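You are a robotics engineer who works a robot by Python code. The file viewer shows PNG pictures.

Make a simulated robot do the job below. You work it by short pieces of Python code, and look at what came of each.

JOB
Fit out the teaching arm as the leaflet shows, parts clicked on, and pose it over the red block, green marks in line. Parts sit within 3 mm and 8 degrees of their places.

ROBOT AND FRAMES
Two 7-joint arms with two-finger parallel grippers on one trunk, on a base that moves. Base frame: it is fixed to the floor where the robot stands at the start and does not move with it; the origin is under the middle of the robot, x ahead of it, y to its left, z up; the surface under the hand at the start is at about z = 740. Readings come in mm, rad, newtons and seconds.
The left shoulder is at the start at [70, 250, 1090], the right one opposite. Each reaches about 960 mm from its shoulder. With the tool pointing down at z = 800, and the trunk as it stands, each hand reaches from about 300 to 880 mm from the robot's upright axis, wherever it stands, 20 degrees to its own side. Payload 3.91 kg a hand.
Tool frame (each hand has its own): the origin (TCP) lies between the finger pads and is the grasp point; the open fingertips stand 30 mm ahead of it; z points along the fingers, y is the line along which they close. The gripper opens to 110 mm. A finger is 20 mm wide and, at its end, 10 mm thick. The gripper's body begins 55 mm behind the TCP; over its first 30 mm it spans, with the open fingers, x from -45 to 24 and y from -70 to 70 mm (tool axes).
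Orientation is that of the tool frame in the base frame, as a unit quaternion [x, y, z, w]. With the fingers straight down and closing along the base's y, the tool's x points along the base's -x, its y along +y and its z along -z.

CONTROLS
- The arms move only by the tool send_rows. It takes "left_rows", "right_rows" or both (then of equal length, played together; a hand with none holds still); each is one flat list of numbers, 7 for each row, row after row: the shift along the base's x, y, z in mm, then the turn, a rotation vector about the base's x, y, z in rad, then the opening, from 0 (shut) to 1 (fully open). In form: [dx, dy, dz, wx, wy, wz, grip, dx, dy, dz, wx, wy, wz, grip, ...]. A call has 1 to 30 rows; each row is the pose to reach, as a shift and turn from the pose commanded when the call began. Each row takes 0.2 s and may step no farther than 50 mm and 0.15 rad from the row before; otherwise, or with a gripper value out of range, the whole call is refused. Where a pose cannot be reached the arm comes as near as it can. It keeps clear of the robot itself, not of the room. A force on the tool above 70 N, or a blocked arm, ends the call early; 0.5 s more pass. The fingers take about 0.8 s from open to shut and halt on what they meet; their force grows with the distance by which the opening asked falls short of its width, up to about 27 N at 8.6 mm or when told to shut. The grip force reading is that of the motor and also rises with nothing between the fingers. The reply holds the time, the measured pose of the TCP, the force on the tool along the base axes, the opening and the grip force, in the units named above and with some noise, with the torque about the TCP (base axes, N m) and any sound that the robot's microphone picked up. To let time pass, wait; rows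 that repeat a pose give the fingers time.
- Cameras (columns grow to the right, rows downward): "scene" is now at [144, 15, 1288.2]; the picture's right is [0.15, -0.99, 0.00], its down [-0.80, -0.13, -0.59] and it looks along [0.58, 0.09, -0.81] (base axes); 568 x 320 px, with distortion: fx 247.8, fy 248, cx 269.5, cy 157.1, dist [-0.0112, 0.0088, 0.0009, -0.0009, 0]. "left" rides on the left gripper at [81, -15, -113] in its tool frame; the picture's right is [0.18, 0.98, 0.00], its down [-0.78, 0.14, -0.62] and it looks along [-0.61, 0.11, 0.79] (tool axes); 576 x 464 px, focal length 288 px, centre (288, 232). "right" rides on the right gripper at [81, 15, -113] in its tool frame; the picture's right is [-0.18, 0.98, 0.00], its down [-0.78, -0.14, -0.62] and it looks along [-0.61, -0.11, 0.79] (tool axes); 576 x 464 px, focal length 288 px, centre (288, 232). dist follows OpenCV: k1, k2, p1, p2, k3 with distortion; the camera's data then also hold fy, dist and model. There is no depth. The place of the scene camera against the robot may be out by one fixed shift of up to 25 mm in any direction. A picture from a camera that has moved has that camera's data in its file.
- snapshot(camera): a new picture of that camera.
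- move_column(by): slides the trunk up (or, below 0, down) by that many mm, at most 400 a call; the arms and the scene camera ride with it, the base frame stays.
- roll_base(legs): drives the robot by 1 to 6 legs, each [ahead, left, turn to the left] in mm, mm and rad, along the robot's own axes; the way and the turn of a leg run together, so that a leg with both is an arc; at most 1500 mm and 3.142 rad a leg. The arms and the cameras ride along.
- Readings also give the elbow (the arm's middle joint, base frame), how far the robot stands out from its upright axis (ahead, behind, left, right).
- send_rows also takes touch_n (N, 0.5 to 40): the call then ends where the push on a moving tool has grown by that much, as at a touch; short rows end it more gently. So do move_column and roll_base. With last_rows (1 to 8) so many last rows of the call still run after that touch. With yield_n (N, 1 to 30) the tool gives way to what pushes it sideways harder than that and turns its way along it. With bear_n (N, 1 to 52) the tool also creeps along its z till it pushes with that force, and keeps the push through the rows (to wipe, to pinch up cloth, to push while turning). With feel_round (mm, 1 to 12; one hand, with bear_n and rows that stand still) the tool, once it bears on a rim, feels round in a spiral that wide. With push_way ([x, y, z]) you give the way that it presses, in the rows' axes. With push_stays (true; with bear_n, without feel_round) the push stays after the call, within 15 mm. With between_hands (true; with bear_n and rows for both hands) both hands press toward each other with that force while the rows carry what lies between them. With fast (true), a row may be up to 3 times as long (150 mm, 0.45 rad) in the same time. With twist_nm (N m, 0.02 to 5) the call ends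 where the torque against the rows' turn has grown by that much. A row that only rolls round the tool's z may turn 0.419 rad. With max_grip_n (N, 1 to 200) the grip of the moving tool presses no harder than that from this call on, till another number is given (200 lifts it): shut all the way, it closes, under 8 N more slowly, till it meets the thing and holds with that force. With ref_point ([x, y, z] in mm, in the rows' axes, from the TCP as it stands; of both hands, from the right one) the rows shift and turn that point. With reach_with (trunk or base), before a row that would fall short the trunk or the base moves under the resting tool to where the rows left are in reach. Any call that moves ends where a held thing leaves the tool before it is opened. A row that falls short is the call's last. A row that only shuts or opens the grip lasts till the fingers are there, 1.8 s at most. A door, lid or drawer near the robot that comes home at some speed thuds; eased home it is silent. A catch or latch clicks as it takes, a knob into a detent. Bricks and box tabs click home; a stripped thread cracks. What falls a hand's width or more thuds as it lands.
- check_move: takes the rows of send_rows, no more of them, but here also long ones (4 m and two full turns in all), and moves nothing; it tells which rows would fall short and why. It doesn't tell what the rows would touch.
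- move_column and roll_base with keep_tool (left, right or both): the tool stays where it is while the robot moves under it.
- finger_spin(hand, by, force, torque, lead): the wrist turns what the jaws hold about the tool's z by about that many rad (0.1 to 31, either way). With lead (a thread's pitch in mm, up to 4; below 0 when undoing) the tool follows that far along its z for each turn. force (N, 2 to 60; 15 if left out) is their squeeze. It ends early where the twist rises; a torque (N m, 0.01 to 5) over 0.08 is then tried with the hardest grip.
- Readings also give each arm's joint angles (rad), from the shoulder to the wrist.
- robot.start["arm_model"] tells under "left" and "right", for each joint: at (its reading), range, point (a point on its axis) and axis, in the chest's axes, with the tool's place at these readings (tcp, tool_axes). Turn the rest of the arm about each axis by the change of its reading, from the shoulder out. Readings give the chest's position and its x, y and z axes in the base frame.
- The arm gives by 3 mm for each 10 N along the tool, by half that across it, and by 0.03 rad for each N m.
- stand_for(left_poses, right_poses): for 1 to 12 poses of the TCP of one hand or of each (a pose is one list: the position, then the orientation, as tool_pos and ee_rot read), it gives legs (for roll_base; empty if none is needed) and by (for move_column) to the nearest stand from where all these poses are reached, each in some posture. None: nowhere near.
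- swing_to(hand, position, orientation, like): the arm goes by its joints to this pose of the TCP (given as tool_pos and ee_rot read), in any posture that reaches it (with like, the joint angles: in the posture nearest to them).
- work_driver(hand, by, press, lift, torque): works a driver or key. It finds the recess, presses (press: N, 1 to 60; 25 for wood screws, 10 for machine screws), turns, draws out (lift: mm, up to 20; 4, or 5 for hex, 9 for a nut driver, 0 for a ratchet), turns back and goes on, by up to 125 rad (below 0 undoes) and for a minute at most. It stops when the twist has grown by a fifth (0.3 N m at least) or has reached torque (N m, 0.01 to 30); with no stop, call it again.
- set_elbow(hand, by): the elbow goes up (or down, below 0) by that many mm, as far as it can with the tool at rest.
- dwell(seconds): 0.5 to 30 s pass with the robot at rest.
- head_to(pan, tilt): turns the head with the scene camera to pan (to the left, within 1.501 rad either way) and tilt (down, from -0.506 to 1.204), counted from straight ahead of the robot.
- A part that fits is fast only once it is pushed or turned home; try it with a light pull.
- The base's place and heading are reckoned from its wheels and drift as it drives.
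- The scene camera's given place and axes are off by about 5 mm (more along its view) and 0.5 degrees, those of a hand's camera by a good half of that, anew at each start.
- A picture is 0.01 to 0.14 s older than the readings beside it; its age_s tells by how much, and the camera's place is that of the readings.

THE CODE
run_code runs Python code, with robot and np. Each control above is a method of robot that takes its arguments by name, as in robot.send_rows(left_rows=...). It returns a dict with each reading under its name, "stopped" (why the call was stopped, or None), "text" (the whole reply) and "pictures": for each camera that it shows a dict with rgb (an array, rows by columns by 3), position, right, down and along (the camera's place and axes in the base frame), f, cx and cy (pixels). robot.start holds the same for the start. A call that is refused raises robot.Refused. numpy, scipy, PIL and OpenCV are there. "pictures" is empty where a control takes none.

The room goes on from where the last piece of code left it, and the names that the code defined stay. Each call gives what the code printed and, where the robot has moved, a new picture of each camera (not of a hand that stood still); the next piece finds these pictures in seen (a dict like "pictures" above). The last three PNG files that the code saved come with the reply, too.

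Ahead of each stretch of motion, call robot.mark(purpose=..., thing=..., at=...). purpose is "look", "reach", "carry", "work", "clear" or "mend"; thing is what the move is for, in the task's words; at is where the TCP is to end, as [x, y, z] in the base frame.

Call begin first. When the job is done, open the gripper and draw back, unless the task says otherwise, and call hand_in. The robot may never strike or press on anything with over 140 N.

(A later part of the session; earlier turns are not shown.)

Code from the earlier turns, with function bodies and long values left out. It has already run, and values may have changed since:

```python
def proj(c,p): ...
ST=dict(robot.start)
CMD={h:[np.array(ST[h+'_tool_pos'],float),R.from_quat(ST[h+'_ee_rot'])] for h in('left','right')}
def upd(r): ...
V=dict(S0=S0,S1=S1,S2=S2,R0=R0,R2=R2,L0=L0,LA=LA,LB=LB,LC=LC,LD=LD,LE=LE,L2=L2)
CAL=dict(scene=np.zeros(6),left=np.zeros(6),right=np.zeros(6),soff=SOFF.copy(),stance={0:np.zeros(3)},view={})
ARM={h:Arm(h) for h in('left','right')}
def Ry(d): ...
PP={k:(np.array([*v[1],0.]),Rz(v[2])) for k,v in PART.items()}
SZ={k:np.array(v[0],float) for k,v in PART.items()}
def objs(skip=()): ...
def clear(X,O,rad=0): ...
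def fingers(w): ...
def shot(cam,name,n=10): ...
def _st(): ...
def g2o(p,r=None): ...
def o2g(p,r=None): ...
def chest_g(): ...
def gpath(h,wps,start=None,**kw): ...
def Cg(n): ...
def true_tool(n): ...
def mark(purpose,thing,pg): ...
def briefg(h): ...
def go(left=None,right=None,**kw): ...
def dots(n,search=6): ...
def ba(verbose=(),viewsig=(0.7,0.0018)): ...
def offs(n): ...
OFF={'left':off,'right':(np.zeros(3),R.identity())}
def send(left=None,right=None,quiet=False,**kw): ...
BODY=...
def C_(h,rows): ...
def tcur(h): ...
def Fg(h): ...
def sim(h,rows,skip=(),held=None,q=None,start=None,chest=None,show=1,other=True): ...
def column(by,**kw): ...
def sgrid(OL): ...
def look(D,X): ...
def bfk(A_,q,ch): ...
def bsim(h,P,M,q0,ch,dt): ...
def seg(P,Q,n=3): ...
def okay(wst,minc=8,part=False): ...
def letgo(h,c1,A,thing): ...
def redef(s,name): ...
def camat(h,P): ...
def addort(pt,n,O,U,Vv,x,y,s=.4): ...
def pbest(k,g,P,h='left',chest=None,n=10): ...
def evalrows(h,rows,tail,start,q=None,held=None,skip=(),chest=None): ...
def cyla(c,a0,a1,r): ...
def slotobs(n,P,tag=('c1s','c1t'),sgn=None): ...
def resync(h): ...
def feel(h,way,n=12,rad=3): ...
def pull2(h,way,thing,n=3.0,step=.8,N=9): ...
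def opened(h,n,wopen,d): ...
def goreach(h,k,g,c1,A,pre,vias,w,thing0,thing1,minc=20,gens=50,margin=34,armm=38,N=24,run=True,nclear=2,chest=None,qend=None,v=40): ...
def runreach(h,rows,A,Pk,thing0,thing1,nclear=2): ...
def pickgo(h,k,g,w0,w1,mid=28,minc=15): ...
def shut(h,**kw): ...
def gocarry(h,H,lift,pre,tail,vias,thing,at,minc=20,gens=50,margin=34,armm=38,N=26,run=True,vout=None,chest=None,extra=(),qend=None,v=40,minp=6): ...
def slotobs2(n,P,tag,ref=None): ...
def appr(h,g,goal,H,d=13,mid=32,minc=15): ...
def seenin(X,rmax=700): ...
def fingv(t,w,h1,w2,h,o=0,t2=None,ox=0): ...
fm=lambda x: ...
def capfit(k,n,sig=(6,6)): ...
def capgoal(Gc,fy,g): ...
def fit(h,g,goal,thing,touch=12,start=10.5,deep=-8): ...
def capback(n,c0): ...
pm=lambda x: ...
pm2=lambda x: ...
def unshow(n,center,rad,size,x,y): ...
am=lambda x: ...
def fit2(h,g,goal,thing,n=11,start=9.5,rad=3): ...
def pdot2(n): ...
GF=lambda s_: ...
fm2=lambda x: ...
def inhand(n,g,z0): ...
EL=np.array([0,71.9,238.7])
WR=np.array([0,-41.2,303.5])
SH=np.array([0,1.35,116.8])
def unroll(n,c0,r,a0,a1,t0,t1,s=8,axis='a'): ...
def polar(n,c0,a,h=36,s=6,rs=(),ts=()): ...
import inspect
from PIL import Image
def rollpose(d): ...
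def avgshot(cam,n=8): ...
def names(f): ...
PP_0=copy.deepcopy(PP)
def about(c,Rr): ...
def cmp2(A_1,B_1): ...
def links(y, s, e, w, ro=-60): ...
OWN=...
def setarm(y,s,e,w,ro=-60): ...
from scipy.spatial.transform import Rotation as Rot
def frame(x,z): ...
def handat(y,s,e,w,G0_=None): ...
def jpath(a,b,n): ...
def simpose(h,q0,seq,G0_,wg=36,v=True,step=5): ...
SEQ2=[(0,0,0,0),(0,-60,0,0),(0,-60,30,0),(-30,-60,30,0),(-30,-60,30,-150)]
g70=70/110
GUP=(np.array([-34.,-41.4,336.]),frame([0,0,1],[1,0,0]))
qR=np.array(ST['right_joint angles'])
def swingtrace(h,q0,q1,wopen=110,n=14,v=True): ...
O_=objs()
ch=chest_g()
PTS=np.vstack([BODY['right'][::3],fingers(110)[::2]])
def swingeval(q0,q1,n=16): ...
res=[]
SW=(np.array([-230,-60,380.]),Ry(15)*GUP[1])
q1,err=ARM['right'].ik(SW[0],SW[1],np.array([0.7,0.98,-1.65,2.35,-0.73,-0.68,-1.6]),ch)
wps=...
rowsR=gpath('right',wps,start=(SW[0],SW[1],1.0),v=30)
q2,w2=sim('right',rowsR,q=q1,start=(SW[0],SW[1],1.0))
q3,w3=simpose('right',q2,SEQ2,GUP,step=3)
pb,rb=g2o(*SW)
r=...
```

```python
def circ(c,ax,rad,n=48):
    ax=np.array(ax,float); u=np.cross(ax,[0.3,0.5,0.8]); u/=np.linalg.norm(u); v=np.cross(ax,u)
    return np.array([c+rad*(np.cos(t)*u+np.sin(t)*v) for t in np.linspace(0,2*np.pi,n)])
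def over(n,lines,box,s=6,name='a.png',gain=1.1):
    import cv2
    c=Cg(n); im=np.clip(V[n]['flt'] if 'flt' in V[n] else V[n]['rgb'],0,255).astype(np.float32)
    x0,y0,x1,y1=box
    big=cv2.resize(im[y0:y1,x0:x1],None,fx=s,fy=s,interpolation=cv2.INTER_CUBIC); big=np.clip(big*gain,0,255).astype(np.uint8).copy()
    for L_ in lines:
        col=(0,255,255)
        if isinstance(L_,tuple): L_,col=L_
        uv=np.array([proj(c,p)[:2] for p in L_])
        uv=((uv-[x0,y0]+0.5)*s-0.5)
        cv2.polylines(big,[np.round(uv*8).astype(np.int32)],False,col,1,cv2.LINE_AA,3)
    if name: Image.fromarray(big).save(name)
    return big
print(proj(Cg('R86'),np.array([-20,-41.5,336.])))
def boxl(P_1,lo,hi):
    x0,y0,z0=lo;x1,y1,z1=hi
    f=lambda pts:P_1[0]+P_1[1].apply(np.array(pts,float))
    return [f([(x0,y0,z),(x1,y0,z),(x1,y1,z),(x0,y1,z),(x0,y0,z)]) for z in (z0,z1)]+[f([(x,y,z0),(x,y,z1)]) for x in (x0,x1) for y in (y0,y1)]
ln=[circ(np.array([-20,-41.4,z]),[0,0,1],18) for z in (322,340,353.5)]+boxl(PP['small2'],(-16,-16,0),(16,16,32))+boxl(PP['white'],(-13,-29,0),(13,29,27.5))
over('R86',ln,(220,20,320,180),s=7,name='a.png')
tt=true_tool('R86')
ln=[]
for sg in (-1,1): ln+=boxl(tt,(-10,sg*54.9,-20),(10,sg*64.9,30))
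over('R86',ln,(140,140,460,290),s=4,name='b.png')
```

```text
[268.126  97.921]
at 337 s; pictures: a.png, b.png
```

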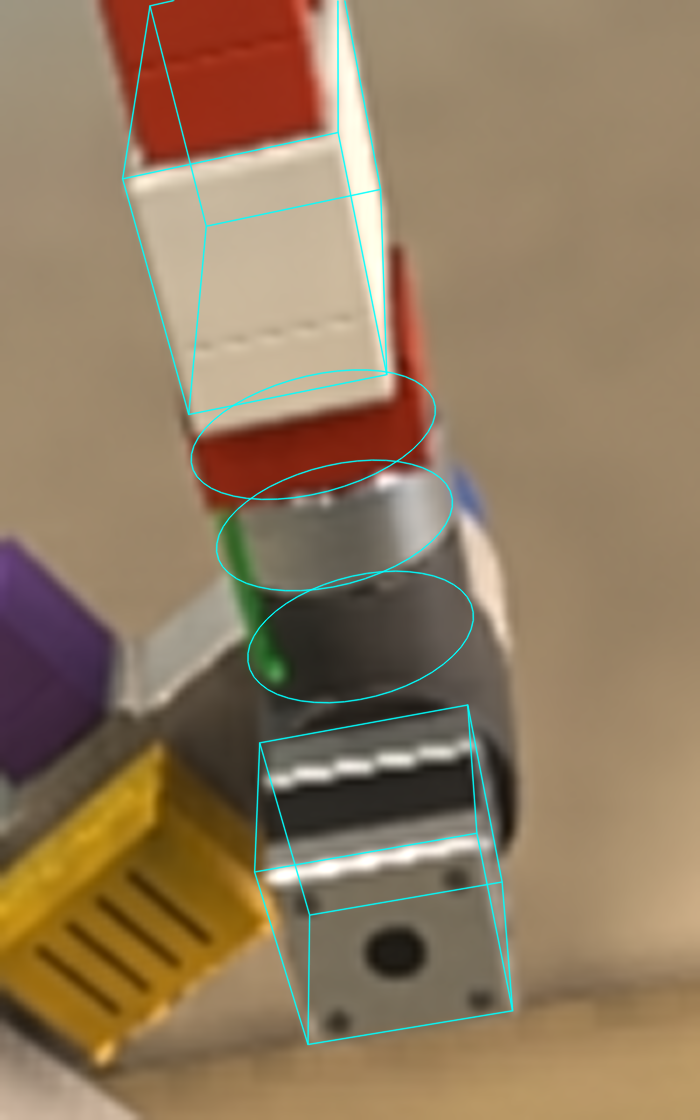

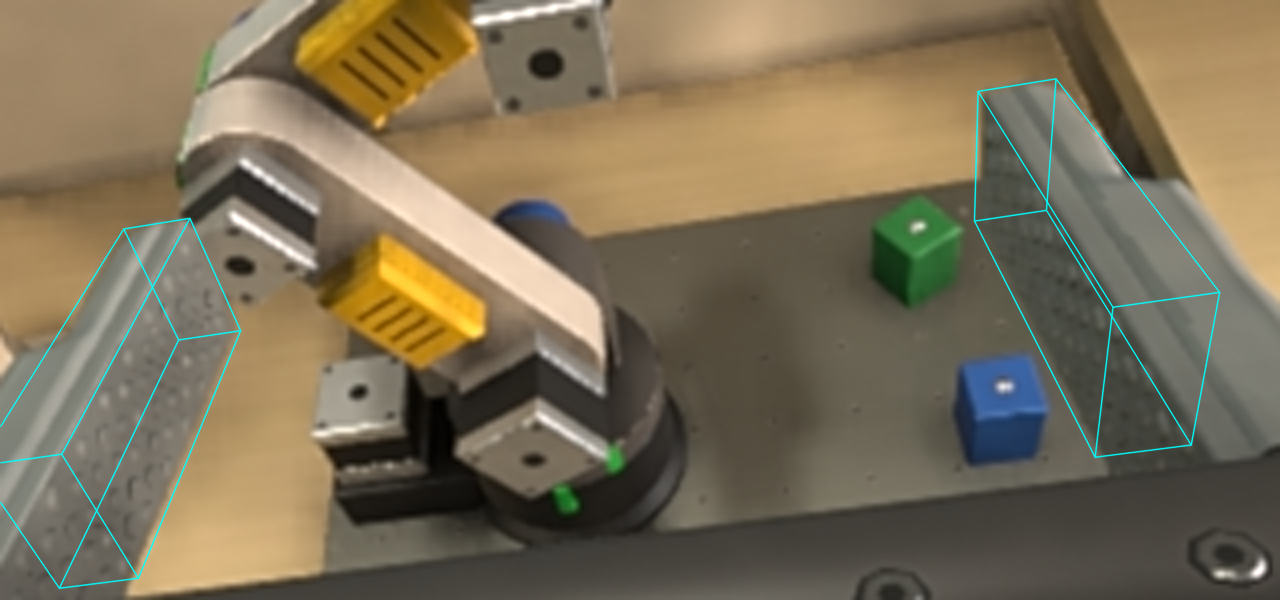

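```python
OFF['right']=offs('R86')
st=tcur('right')
rowsR=gpath('right',wps,start=(st[0],st[1],1.0),v=30)
q2,w2=sim('right',C_('right',rowsR))
assert w2['fing'][0]>10 and w2['body'][0]>10
r=go(right=C_('right',rowsR))
shot('right','R87')
try:
    print(dots('R87'))
except Exception as e: print(e)
```

```text
R86 true [-229.9  -59.6  380.1] true-cmd [0.2 0.4 0.1] [1. 3. 3.] true-reading [-0.7  0.1  0.3] [-1.  5. -4.]
9 rows body 15.5 small2 @8 | fing 15.4 fore @8 | arm 103.5 small2 @8 | own 167  @1 | joint 0.18 4 @0 | ik -0.0  @0 
   q [ 0.62  0.48 -1.44  1.78 -1.12 -0.54 -1.3 ] elbow [-546. -213.  401.]
right G [-35.8 -42.7 337.3] -cmd [-1.7 -0.8  1.4] drot [ 0. -2.  3.] F [-0.4 -0.4 -1.2] T [ 0.02 -0.02  0.02] grip 69.9 0.1 t 339.9 
   q [ 0.63  0.49 -1.45  1.8  -1.12 -0.56 -1.3 ] elb [-546. -218.  403.] chest [-448.8  279.4  694.3]
0
at 340 s; pictures: scene, right
```

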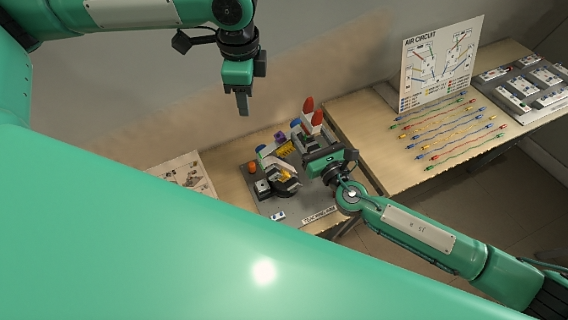

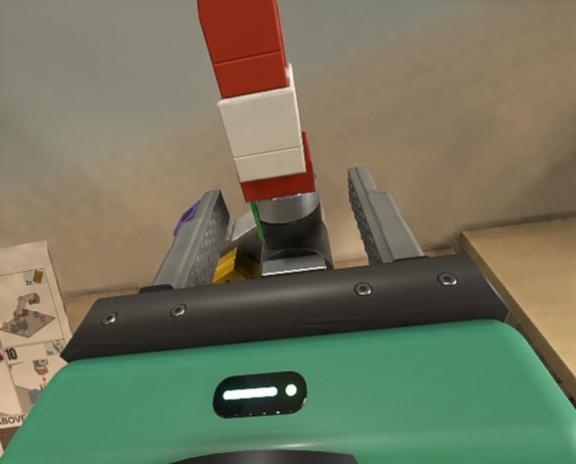

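```python
CAL['view'].setdefault('R87',np.zeros(6))
tt=true_tool('R87'); print(tt[0],tcur('right')[0])
ln=[circ(np.array([-20,-41.4,z]),[0,0,1],18) for z in (322,340,353.5)]+boxl(PP['small2'],(-16,-16,0),(16,16,32))+boxl(PP['white'],(-13,-29,0),(13,29,27.5))
for sg in (-1,1): ln+=[(l,(255,0,255)) for l in boxl(tt,(-10,sg*34.95,-20),(10,sg*44.95,30))]
over('R87',ln,(170,80,410,290),s=5,name='a.png');
```

```text
[-33.657 -42.52  336.464] [-34.  -41.4 336. ]
at 340 s; pictures: a.png
```

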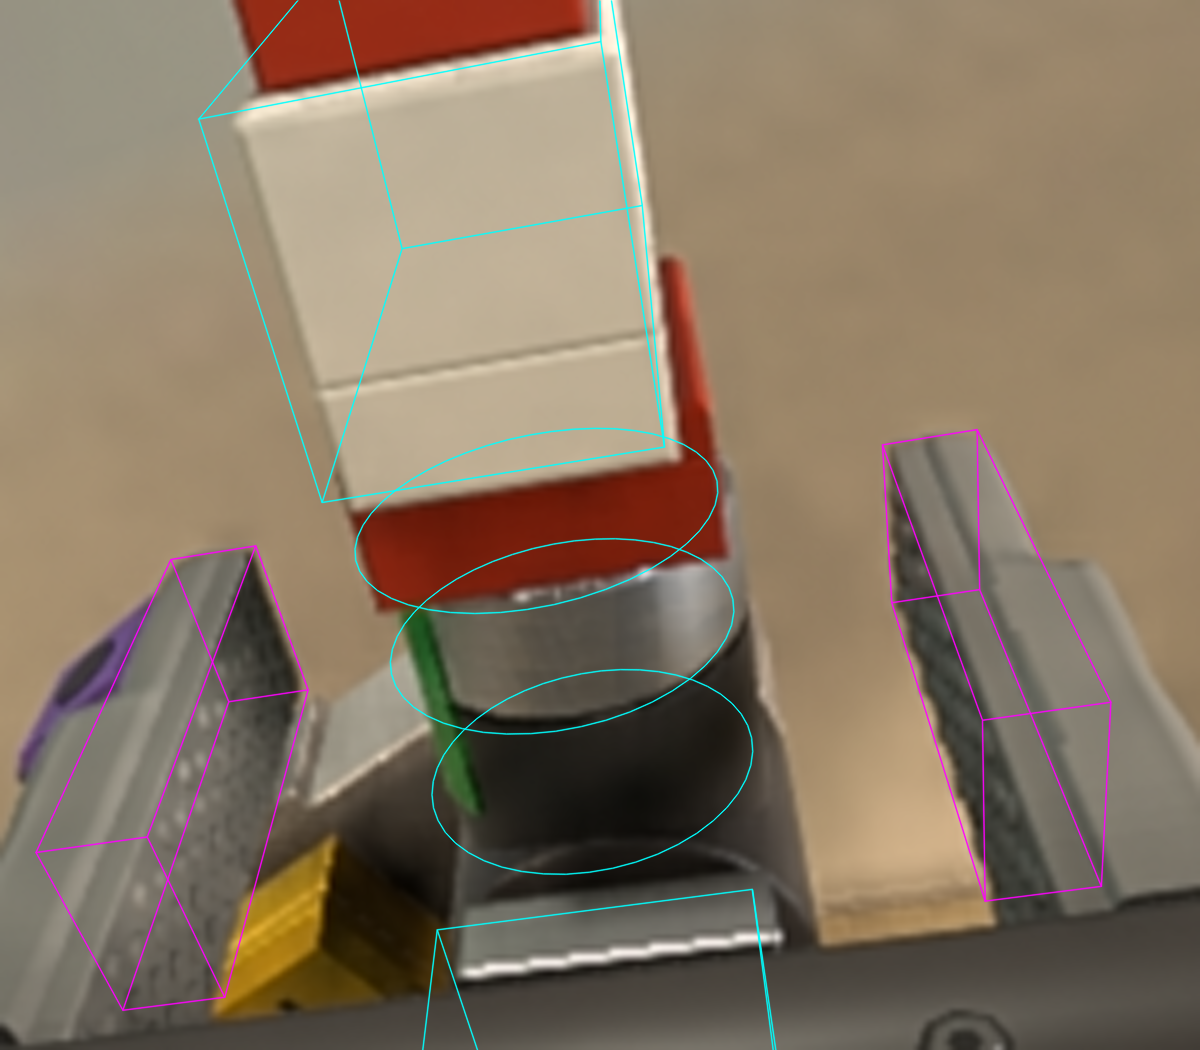

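```python
OFF['right']=(OFF['right'][0]+[0,0.6,0],OFF['right'][1])
r=go(right=C_('right',[(GUP[0],GUP[1],0.3),(GUP[0],GUP[1],0.),(GUP[0],GUP[1],0.),(GUP[0],GUP[1],0.),(GUP[0],GUP[1],0.)]))
print(Fg('right'), ST['right_grip_width'], ST['right_grip_force'])
```

```text
right G [-35.4 -42.9 337.3] -cmd [-1.3 -0.5  1.4] drot [1. 1. 2.] F [-0.3 -0.3 -0.7] T [ 0.01 -0.17  0.13] grip 35.8 26.3 t 341.7 
   q [ 0.63  0.49 -1.46  1.8  -1.11 -0.56 -1.3 ] elb [-549. -218.  404.] chest [-448.9  279.3  694.3]
[-0.308 -0.324 -0.7  ] 35.8 26.3
at 342 s; pictures: scene, right
```

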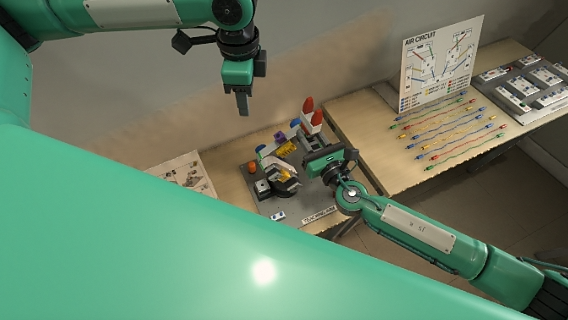

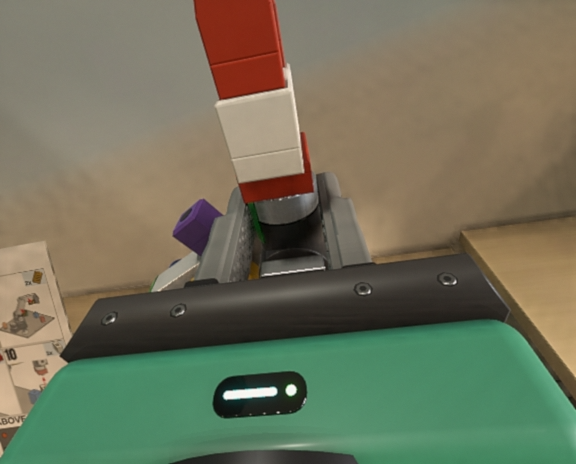

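```python
def jrows(js,g=0.): return [(*handat(*j,GUP),g) for j in js]
def ease(a,b,n,e=True):
    a=np.array(a,float); b=np.array(b,float)
    w=np.ones(n)
    if e and n>=5: w[0]=0.4; w[1]=0.8; w[-1]=0.4; w[-2]=0.8
    t=np.cumsum(w)/w.sum()
    return [a+(b-a)*x for x in t]
js=ease((0,0,0,0),(0,-30,0,0),12)
mark('work','shoulder joint of the teaching arm (green marks)',handat(0,-60,0,0,GUP)[0])
r=go(right=C_('right',jrows(js)),touch_n=25)
print(r['stopped'],Fg('right'))
```

```text
right G [ -34.4 -144.7  288.2] -cmd [-0.3  1.6  3. ] drot [11. -6. 12.] F [-0.2  1.4  6. ] T [ 0.49 -0.27  0.31] grip 35.8 26.3 t 346.9 
   q [ 0.61  0.54 -1.34  1.57 -1.67 -0.39 -0.15] elb [-566. -222.  408.] chest [-448.8  279.8  693.9]
None [-0.196  1.418  6.   ]
at 347 s; pictures: scene, right
```

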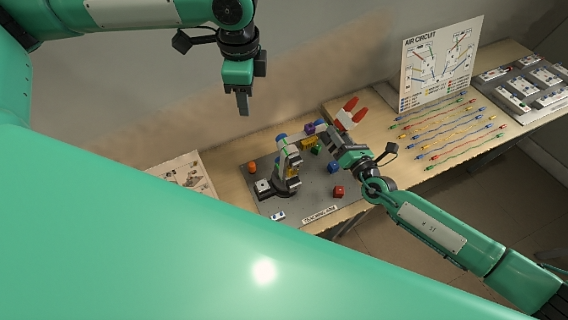

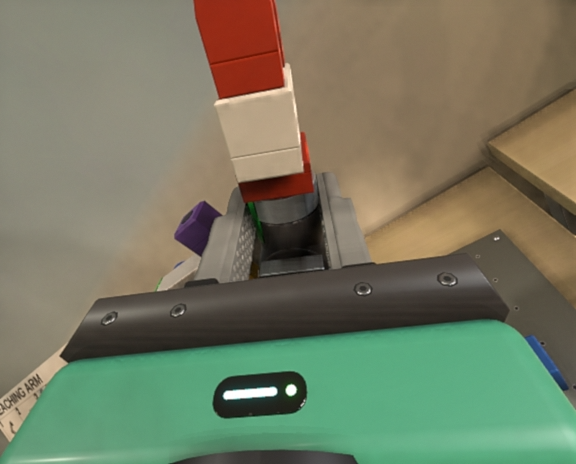

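```python
js=ease((0,-30,0,0),(0,-60.6,0,0),11)
r=go(right=C_('right',jrows(js)))
print(r['stopped'],Fg('right'),r.get('heard'))
shot('left','L88'); CAL['view']['L88']=CAL['view']['L85'].copy(); print(dots('L88')); ba(('L88',))
def armlines(j,ro=-60):
    Lk=links(*j,ro); f=lambda k,P_1:Lk[k][0]+Lk[k][1].apply(P_1)
    ln=[]
    for k,sz in (('motorA',42),('small1',32),('small2',32)):
        ln+=boxl(cmp2(Lk[OWN[k]],PP_0[k]),(-sz/2,-sz/2,0),(sz/2,sz/2,SZ[k][2]))
    ln+=boxl(cmp2(Lk['fore'],PP_0['purple']),(-12,-12,0),(12,12,24))
    ln+=boxl(cmp2(Lk['flange'],PP_0['white']),(-13,-29,0),(13,29,27.5))
    for k in ('cap1','cap2','cap3'):
        for d in (0,19): ln.append(f(OWN[k],circ(PP_0[k][0]+[d,0,0],[1,0,0],19)))
    def mk(k,c,th,rad,a0,a1): return (f(k,np.array([c+[a,rad*np.sin(np.radians(th)),rad*np.cos(np.radians(th))] for a in (a0,a1)])),(255,0,255))
    ln+=[mk('turret',SH,50,30.5,1,31),mk('upper',SH,110,28,-30,-1),mk('upper',EL,71.6,25,-30,-1),mk('fore',EL,41.6,22.5,1,27),mk('fore',WR,0,22.5,1,27),mk('wrist',WR,150,20.5,-40,-1)]
    return ln
a=over('L88',armlines((0,-60,0,0)),(200,50,400,260),s=5,name='a.png')
```

```text
>> heard: click, click
right G [ -36.  -212.5  189.1] -cmd [-1.9 -0.9  2. ] drot [15. -9.  7.] F [ 1.2 -1.   5.5] T [ 0.47 -0.26  0.1 ] grip 35.8 26.9 t 349.5 
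   q [ 0.75  0.45 -1.64  1.13 -1.96 -0.69  0.91] elb [-513. -231.  424.] chest [-448.5  279.   695.2]
None [ 1.23  -1.043  5.5  ] click, click
(12, array([ 0.6, -0.3]))
L88 12 rms 0.20 [-0.2  0.1 -0. ] [-0.3 -0.8  1.1] sd [0.8 0.8 0.8]
at 350 s; pictures: scene, right, a.png
```

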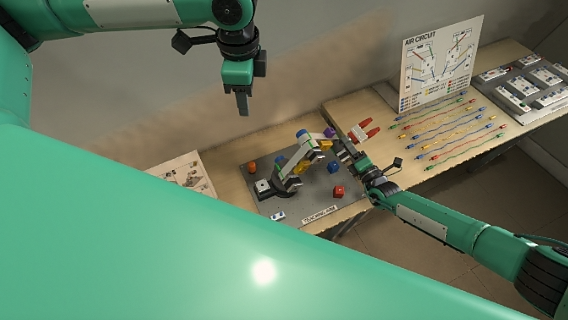

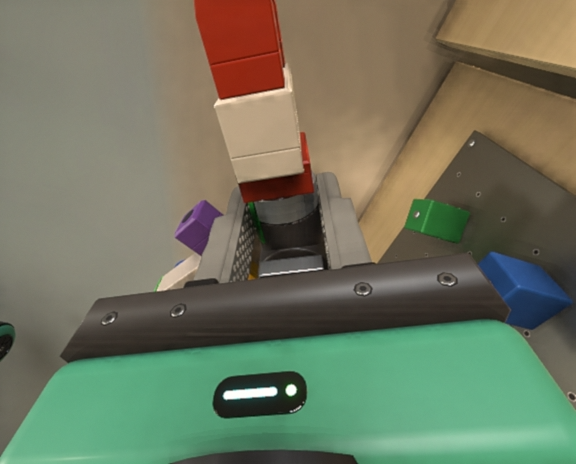

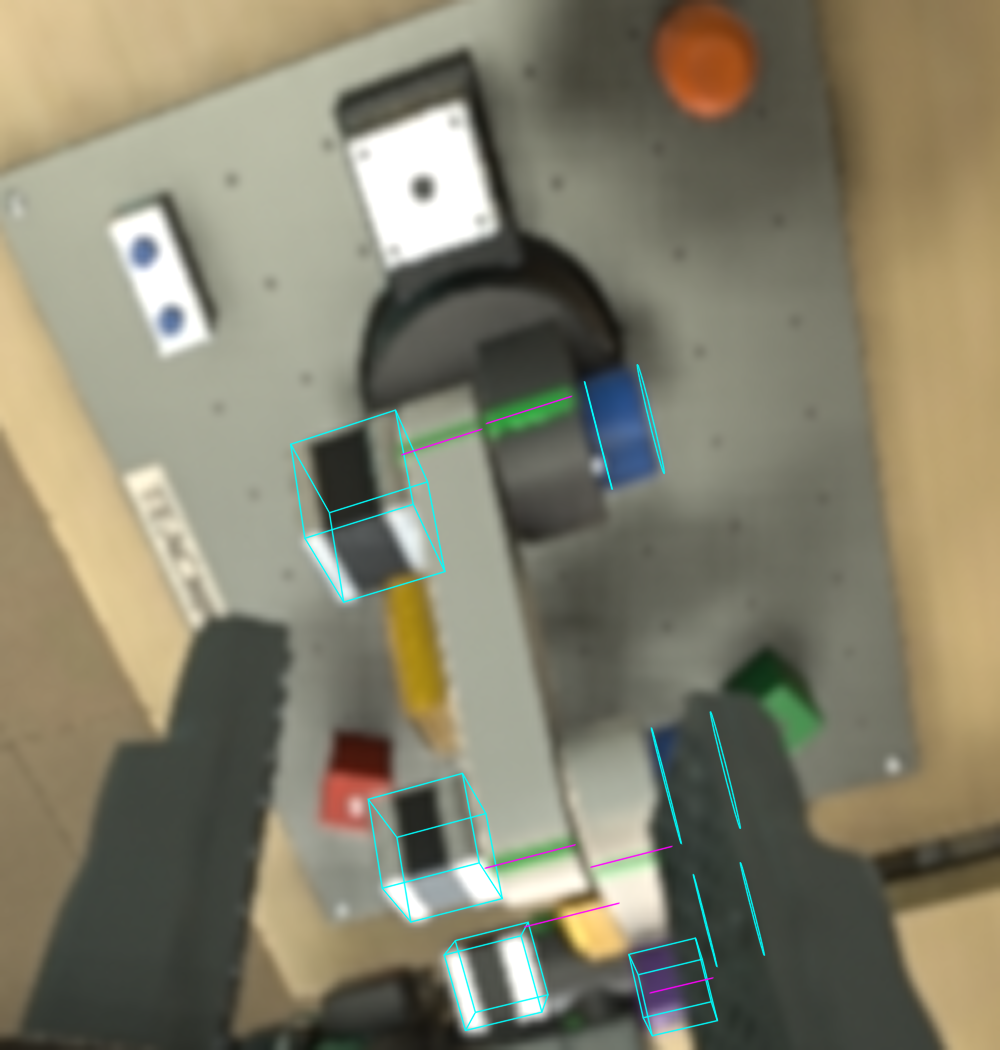

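```python
js=ease((0,-60.4,0,0),(0,-60.2,30.8,0),10)
mark('work','elbow joint of the teaching arm (green marks)',handat(0,-60,30,0,GUP)[0])
r=go(right=C_('right',jrows(js)),touch_n=35)
print(r['stopped'],Fg('right'),r.get('heard'))
shot('left','L89'); CAL['view']['L89']=CAL['view']['L88'].copy(); print(dots('L89')); ba(('L89',))
a=over('L89',armlines((0,-60,30,0)),(240,110,380,290),s=7,name='a.png')
```

```text
right G [ -35.9 -215.4  262.5] -cmd [-1.8  1.5 -5.2] drot [-2. 16.  1.] F [-0.2  2.1 -3.2] T [-0.1   0.22 -0.12] grip 35.8 27.3 t 353.2 
   q [ 0.72  0.57 -1.44  1.4  -1.89 -0.45  0.18] elb [-557. -248.  436.] chest [-447.8  278.3  694.7]
None [-0.246  2.145 -3.2  ] None
(12, array([ 0. , -0.2]))
L89 12 rms 0.24 [-0.2  0.4 -0.3] [-0.8 -0.6  0.9] sd [0.8 0.8 0.8]
at 353 s; pictures: scene, right, a.png
```

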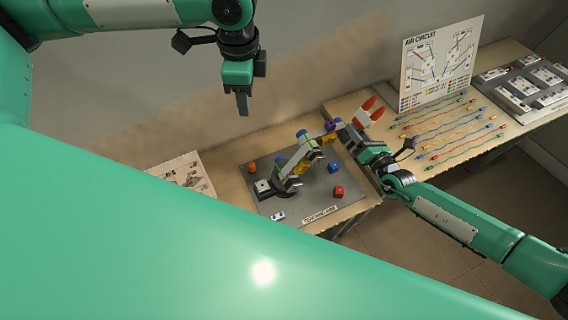

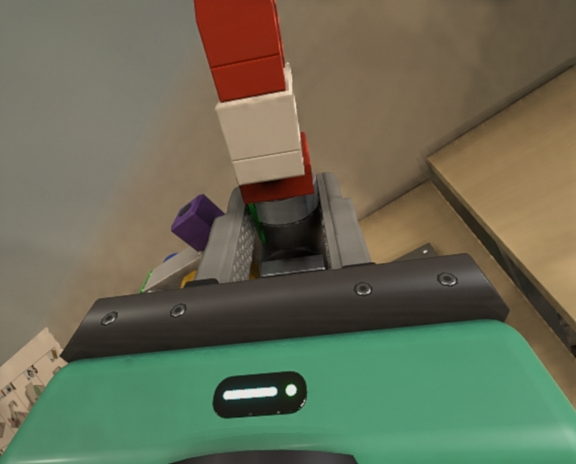

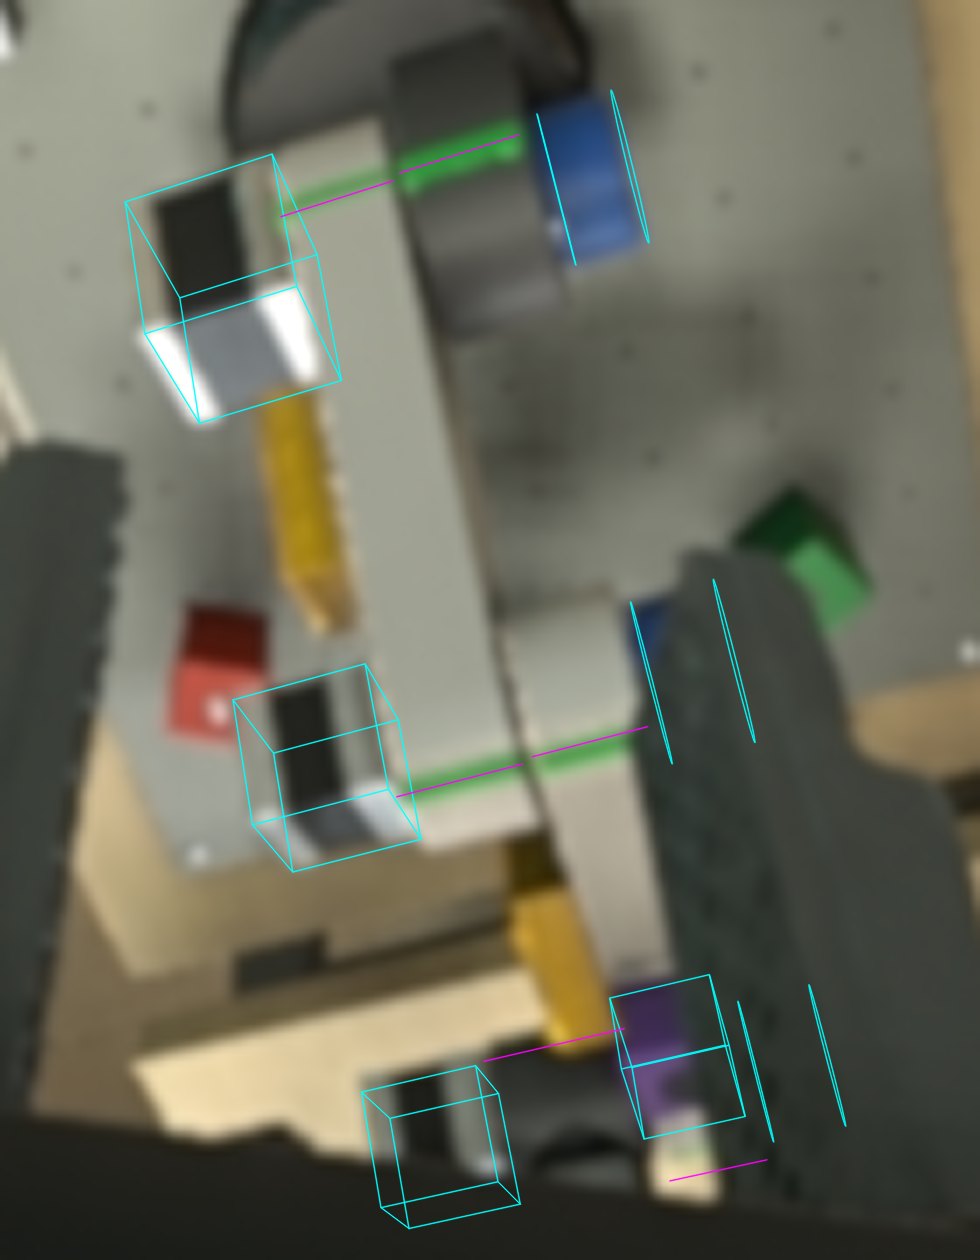

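```python
js=[(0,-60.2,31.8,-0.6),(0,-60.2,32.7,-1.3),(0,-60.2,33.2,-1.8)]
r=go(right=C_('right',jrows(js)))
print(r['stopped'],Fg('right'),r.get('heard'))
DLT=np.array([1.4,1.5,-1.3])
def jest():
    p,r_1=o2g(np.array(ST['right_tool_pos']),Rot.from_quat(ST['right_ee_rot'])); p=p+DLT
    from scipy.optimize import least_squares
    def f(j):
        H_=handat(*j,GUP); return np.r_[H_[0]-p,100*(H_[1]*r_1.inv()).as_rotvec()]
    s=least_squares(f,JC); return np.round(s.x,2),np.round(s.fun,1)
JC=np.array(js[-1]); print(jest())
shot('left','L90'); CAL['view']['L90']=CAL['view']['L89'].copy(); print(dots('L90')); ba(('L90',))
a=over('L90',armlines((0,-60,30,0)),(240,110,380,290),s=7,name='a.png')
```

```text
>> heard: click
right G [ -35.4 -215.7  268. ] -cmd [-1.3  0.7 -5.3] drot [-5. 17.  6.] F [ 0.8  1.6 -5.7] T [-0.32  0.2  -0.02] grip 35.8 26.7 t 354.2 
   q [ 0.72  0.58 -1.44  1.42 -1.88 -0.44  0.16] elb [-559. -249.  437.] chest [-447.2  278.2  694.6]
None [ 0.813  1.571 -5.7  ] click
(array([  0.02, -59.64,  29.36,   1.84]), array([ 0.1,  0. , -0. ,  0. , -1.4, -0.2]))
(10, array([0.1, 0.1]))
L90 10 rms 0.22 [-0.1  0.3  0.1] [-0.7 -1.1  1.5] sd [0.8 0.8 0.8]
at 354 s; pictures: scene, right, a.png
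```

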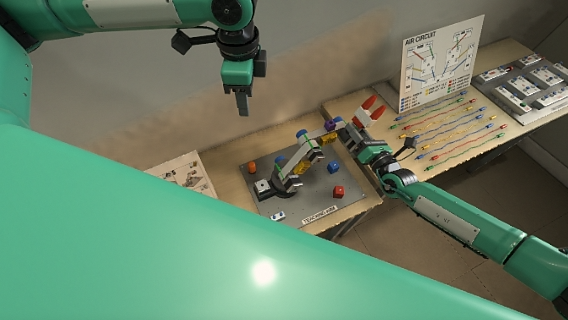

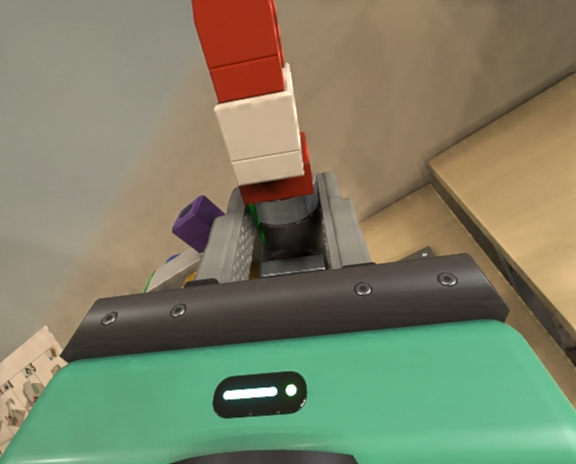

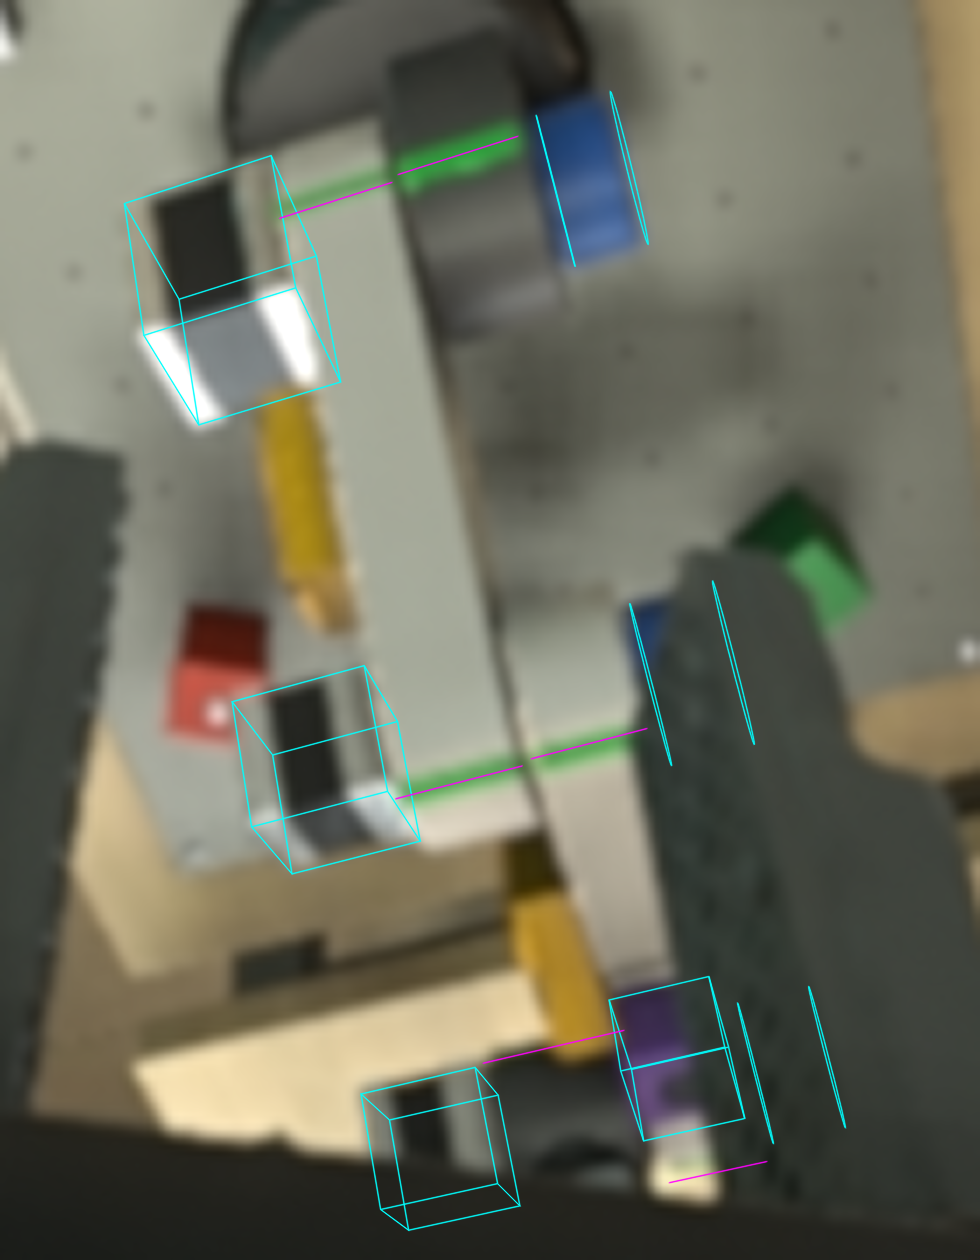

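```python
ys=ease((0,0,0,0),(-30.7,0,0,0),14)
js=[]
for i,y in enumerate(ys):
    t=min(1,(i+1)/3)
    js.append((y[0],-60.2+0.2*t,33.2-2.7*t,-1.8+1.8*t))
rowsR=jrows(js)
setarm(-15,-60,30,0); q_,w_=sim('right',C_('right',rowsR),skip=tuple(OWN)+('upper','fore','wrist'))
mark('work','base joint of the teaching arm (green marks)',handat(-30,-60,30,0,GUP)[0])
r=go(right=C_('right',rowsR),touch_n=35)
print(r['stopped'],Fg('right'),r.get('heard'))
JC=np.array(js[-1]); print(jest())
shot('left','L91'); CAL['view']['L91']=CAL['view']['L90'].copy(); print(dots('L91')); ba(('L91',))
a=over('L91',armlines((-30,-60,30,0)),(200,100,360,290),s=6,name='a.png')
```

```text
14 rows body 156.0 blocks @6 | fing 202.0 blocks @6 | arm 194.3 blocks @1 | own 182  @13 | joint 0.76 4 @13 | ik -0.1  @0 
   q [ 0.24  0.56 -1.11  1.75 -1.3  -0.81 -0.77] elbow [-653. -151.  359.]
  >> heard: click
right G [-139.3 -168.   267.9] -cmd [0.7 0.8 0.3] drot [ 1.  5. -6.] F [ 3.9  1.6 -0.8] T [ 0.03 -0.08 -0.02] grip 35.8 26.9 t 359.4 
   q [ 0.23  0.56 -1.1   1.76 -1.3  -0.81 -0.78] elb [-657. -149.  359.] chest [-448.1  279.9  694.8]
None [ 3.88  1.62 -0.8 ] click
(array([-30.56, -59.  ,  28.45,   1.09]), array([-0.5,  0.3, -0. , -0.1, -0.2,  1.1]))
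(12, array([-0.1,  0.9]))
L91 12 rms 0.25 [-0.1 -0.2 -0.2] [ 1.  -0.8  0.9] sd [0.8 0.8 0.8]
at 359 s; pictures: scene, right, a.png
```

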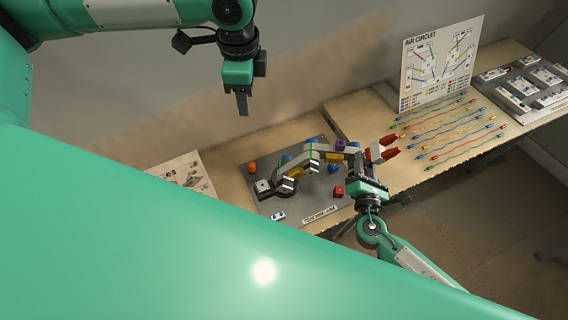

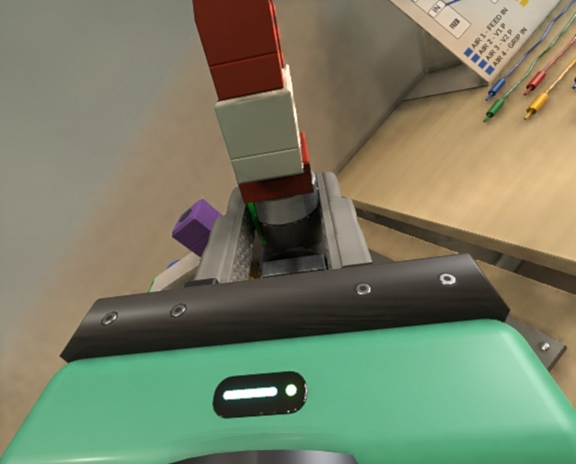

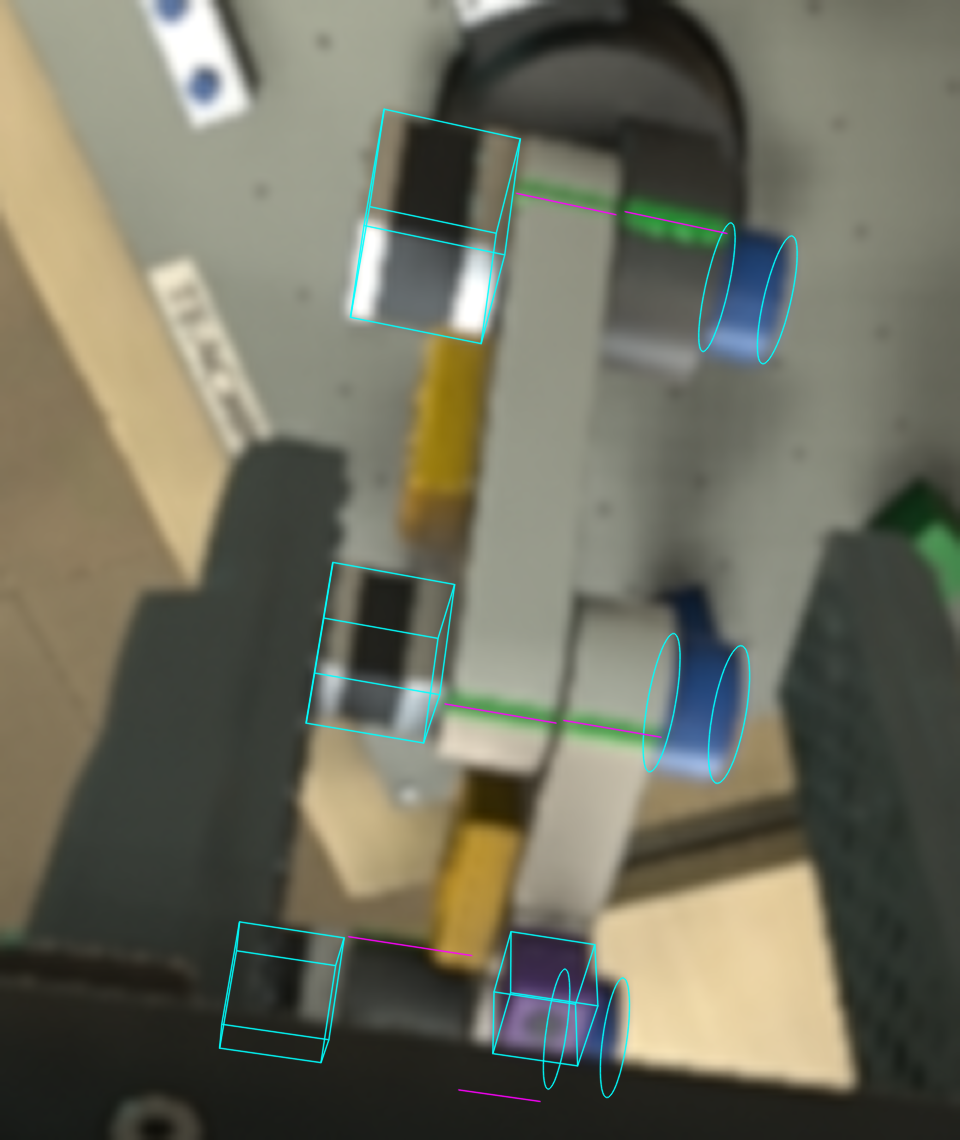

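```python
ws=ease((0,0,0,0),(0,0,0,-151),22)
js=[]
for i,w in enumerate(ws):
    t=min(1,(i+1)/3)
    js.append((-30.7+0.5*t,-60+0.1*t,30.5-0.3*t,w[3]))
rowsR=jrows(js)
print(max(np.linalg.norm((rowsR[i+1][1]*rowsR[i][1].inv()).as_rotvec()) for i in range(len(rowsR)-1)))
q3,w3=simpose('right',ST['right_joint angles'],[(-30,-60,30,0),(-30,-60,30,-152)],GUP,step=3)
# clearance of the swinging stack to the fixed things
best=1e9
for w in np.arange(0,-153,-6):
    setarm(-30,-60,30,w); O1=objs(tuple(OWN)+('upper','fore','wrist'))
    Pts=np.vstack([PP[k][0]+PP[k][1].apply([[x,y,44.5] for x in (-7,7) for y in (-11,11)]) for k in ('fing1','fing2')])
    c_=clear(Pts,O1)
    if c_[0]<best: best=c_[0]; bb=(w,c_)
print(bb)
mark('work','wrist joint of the teaching arm (green marks)',handat(-30,-60,30,-150,GUP)[0])
r=go(right=C_('right',rowsR),twist_nm=1.5)
print(r['stopped'],Fg('right'),r.get('heard'))
JC=np.array(js[-1]); print(jest())
```

```text
0.13038454630390137
   (-30, -60, 30, -152) [ 0.15  0.44 -1.02  1.55 -1.55 -0.72  2.07] [-129. -154.  206.]
   {'body': (57.2, 'small1', [-30, -60, 30, -140]), 'fing': (5.0, 'fore', [-30, -60, 30, -152]), 'arm': (149.0, 'small1', [-30, -60, 30, -152]), 'own': (158.0, '', [-30, -60, 30, -149]), 'joint': (0.77, 4, [-30, -60, 30, -3]), 'ik': (-0.0, '', [-30, -60, 30, -3])}
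(np.int64(-144), (46.7, 'blocks'))
  >> heard: click, click, click, click
right G [-130.3 -154.4  202.6] -cmd [-0.3  0.9 -4. ] drot [-1. 10.  5.] F [-1.4  0.6 -4.8] T [-0.12  0.39  0.15] grip 35.8 26.5 t 364.2 
   q [ 0.14  0.44 -1.01  1.57 -1.56 -0.71  2.03] elb [-645. -100.  332.] chest [-448.8  279.1  693.3]
None [-1.375  0.565 -4.8  ] click, click, click, click
(array([ -30.15,  -59.09,   26.57, -147.89]), array([ 0. , -0. , -0. , -0.2, -0.4, -0.1]))
at 364 s; pictures: scene, right
```

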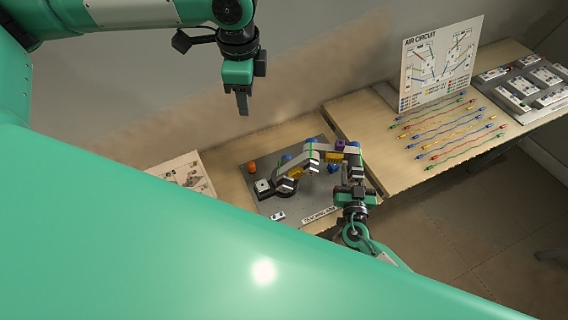

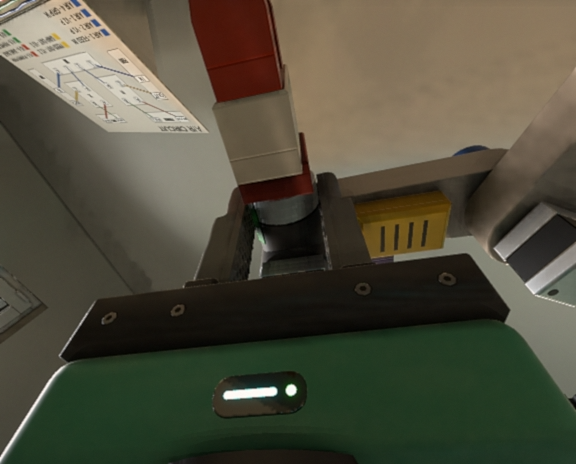

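```python
shot('left','L92'); CAL['view']['L92']=CAL['view']['L91'].copy(); print(dots('L92')); ba(('L92',))
a=over('L91',armlines((-30,-60,30,0)),(230,190,350,285),s=7,name=None)
b=over('L92',armlines((-30,-60,30,-150)),(230,190,350,285),s=7,name=None)
Image.fromarray(np.hstack([a,b])).save('a.png')
import cv2
def shift(n0,n1,box):
    x0,y0,x1,y1=box
    g=lambda n:np.asarray(V[n]['flt'],np.float32).mean(2)
    A_0=g(n0)[y0:y1,x0:x1]; B_0=g(n1)
    M_=np.array([[1,0,x0],[0,1,y0]],np.float32)
    cc,M_=cv2.findTransformECC(A_0,B_0,M_,cv2.MOTION_TRANSLATION,(3,100,1e-6),None,1)
    return round(cc,3),np.round(M_[:,2]-[x0,y0],2)
for nm,box in (('plate/motorB',(265,60,305,100)),('shoulder',(260,120,330,160)),('elbowmotor',(256,196,300,228)),('cover2',(270,228,292,258)),('purple',(283,252,300,274))):
    print(nm,shift('L91','L92',box))
c=Cg('L92')
for j in ((-30,-60,30),(-30,-61,30),(-30,-60,29)):
    Lk=links(*j,0); print(j,[np.round(proj(c,cmp2(Lk[OWN[k]],PP_0[k])[0]),2) for k in ('small1','cover2','purple')])
```

```text
(12, array([-0.1, -0.2]))
L92 12 rms 0.23 [-0.1 -0.1 -0. ] [ 0.5 -0.6  0.9] sd [0.8 0.8 0.8]
plate/motorB (0.998, array([ 0.14, -0.34]))
shoulder (0.949, array([ 0.06, -0.21]))
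elbowmotor (0.898, array([ 0.4 , -0.42]))
cover2 (0.835, array([ 0.35, -0.4 ]))
purple (0.976, array([ 0.39, -0.19]))
(-30, -60, 30) [array([272.88, 209.86]), array([282.82, 243.73]), array([290.36, 260.45])]
(-30, -61, 30) [array([272.67, 210.51]), array([282.59, 243.74]), array([290.02, 260.48])]
(-30, -60, 29) [array([272.88, 209.86]), array([282.82, 243.3 ]), array([290.29, 260.11])]
at 364 s; pictures: a.png
```

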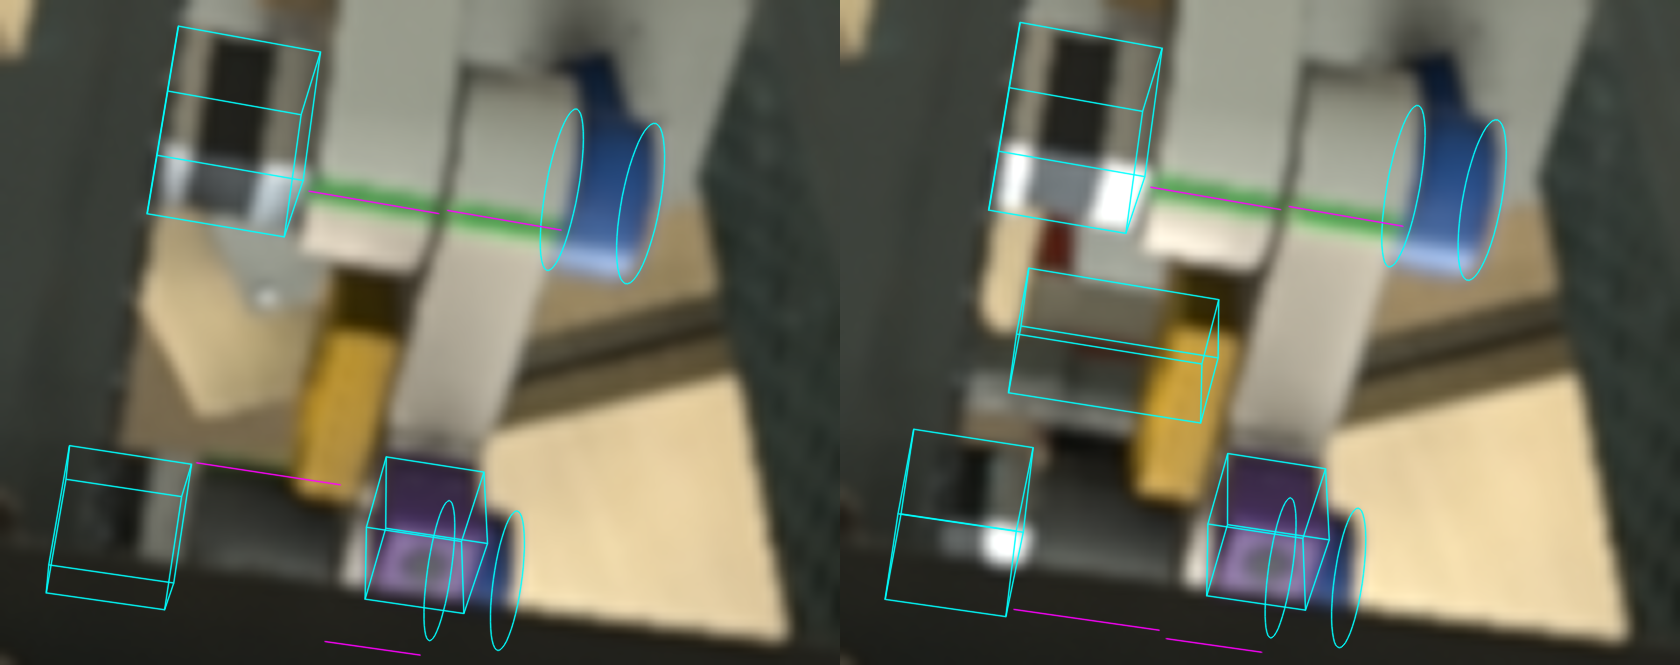

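```python
shot('right','R93'); CAL['view'].setdefault('R93',np.zeros(6))
tt=true_tool('R93'); print(tt[0])
def armlines2(j):
    Lk=links(*j); f=lambda k,P_1:Lk[k][0]+Lk[k][1].apply(P_1)
    ln=armlines(j)[:30]
    ln+=boxl(cmp2(Lk['fore'],PP_0['cover2']),(-17,-26,0),(17,26,15))
    d=(WR-EL)/np.linalg.norm(WR-EL); nrm=np.array([0,-d[2],d[1]])
    for sg in (-1,1):
        for a in (1,27): ln.append((f('fore',np.array([EL+sg*22*nrm+[a,0,0],WR+sg*22*nrm+[a,0,0]])),(255,255,0)))
    d=(EL-SH)/np.linalg.norm(EL-SH); nrm=np.array([0,-d[2],d[1]])
    for sg in (-1,1):
        for a in (-30,-1): ln.append((f('upper',np.array([EL+sg*25*nrm+[a,0,0],SH+sg*26*nrm+[a,0,0]])),(255,255,0)))
    ln+=[f('wrist',circ(np.array([-20,-41.4,z]),[0,0,1],18)) for z in (322,340)]
    return ln
over('R93',armlines2((-30,-60,30,-150)),(170,60,576,320),s=3,name='a.png',gain=1.4)
ims,ps=avgshot('scene'); Image.fromarray(ims).crop((240,120,390,230)).resize((1200,880),Image.BICUBIC).save('s.png')
```

```text
[-129.988 -155.634  203.393]
at 364 s; pictures: a.png, s.png
```

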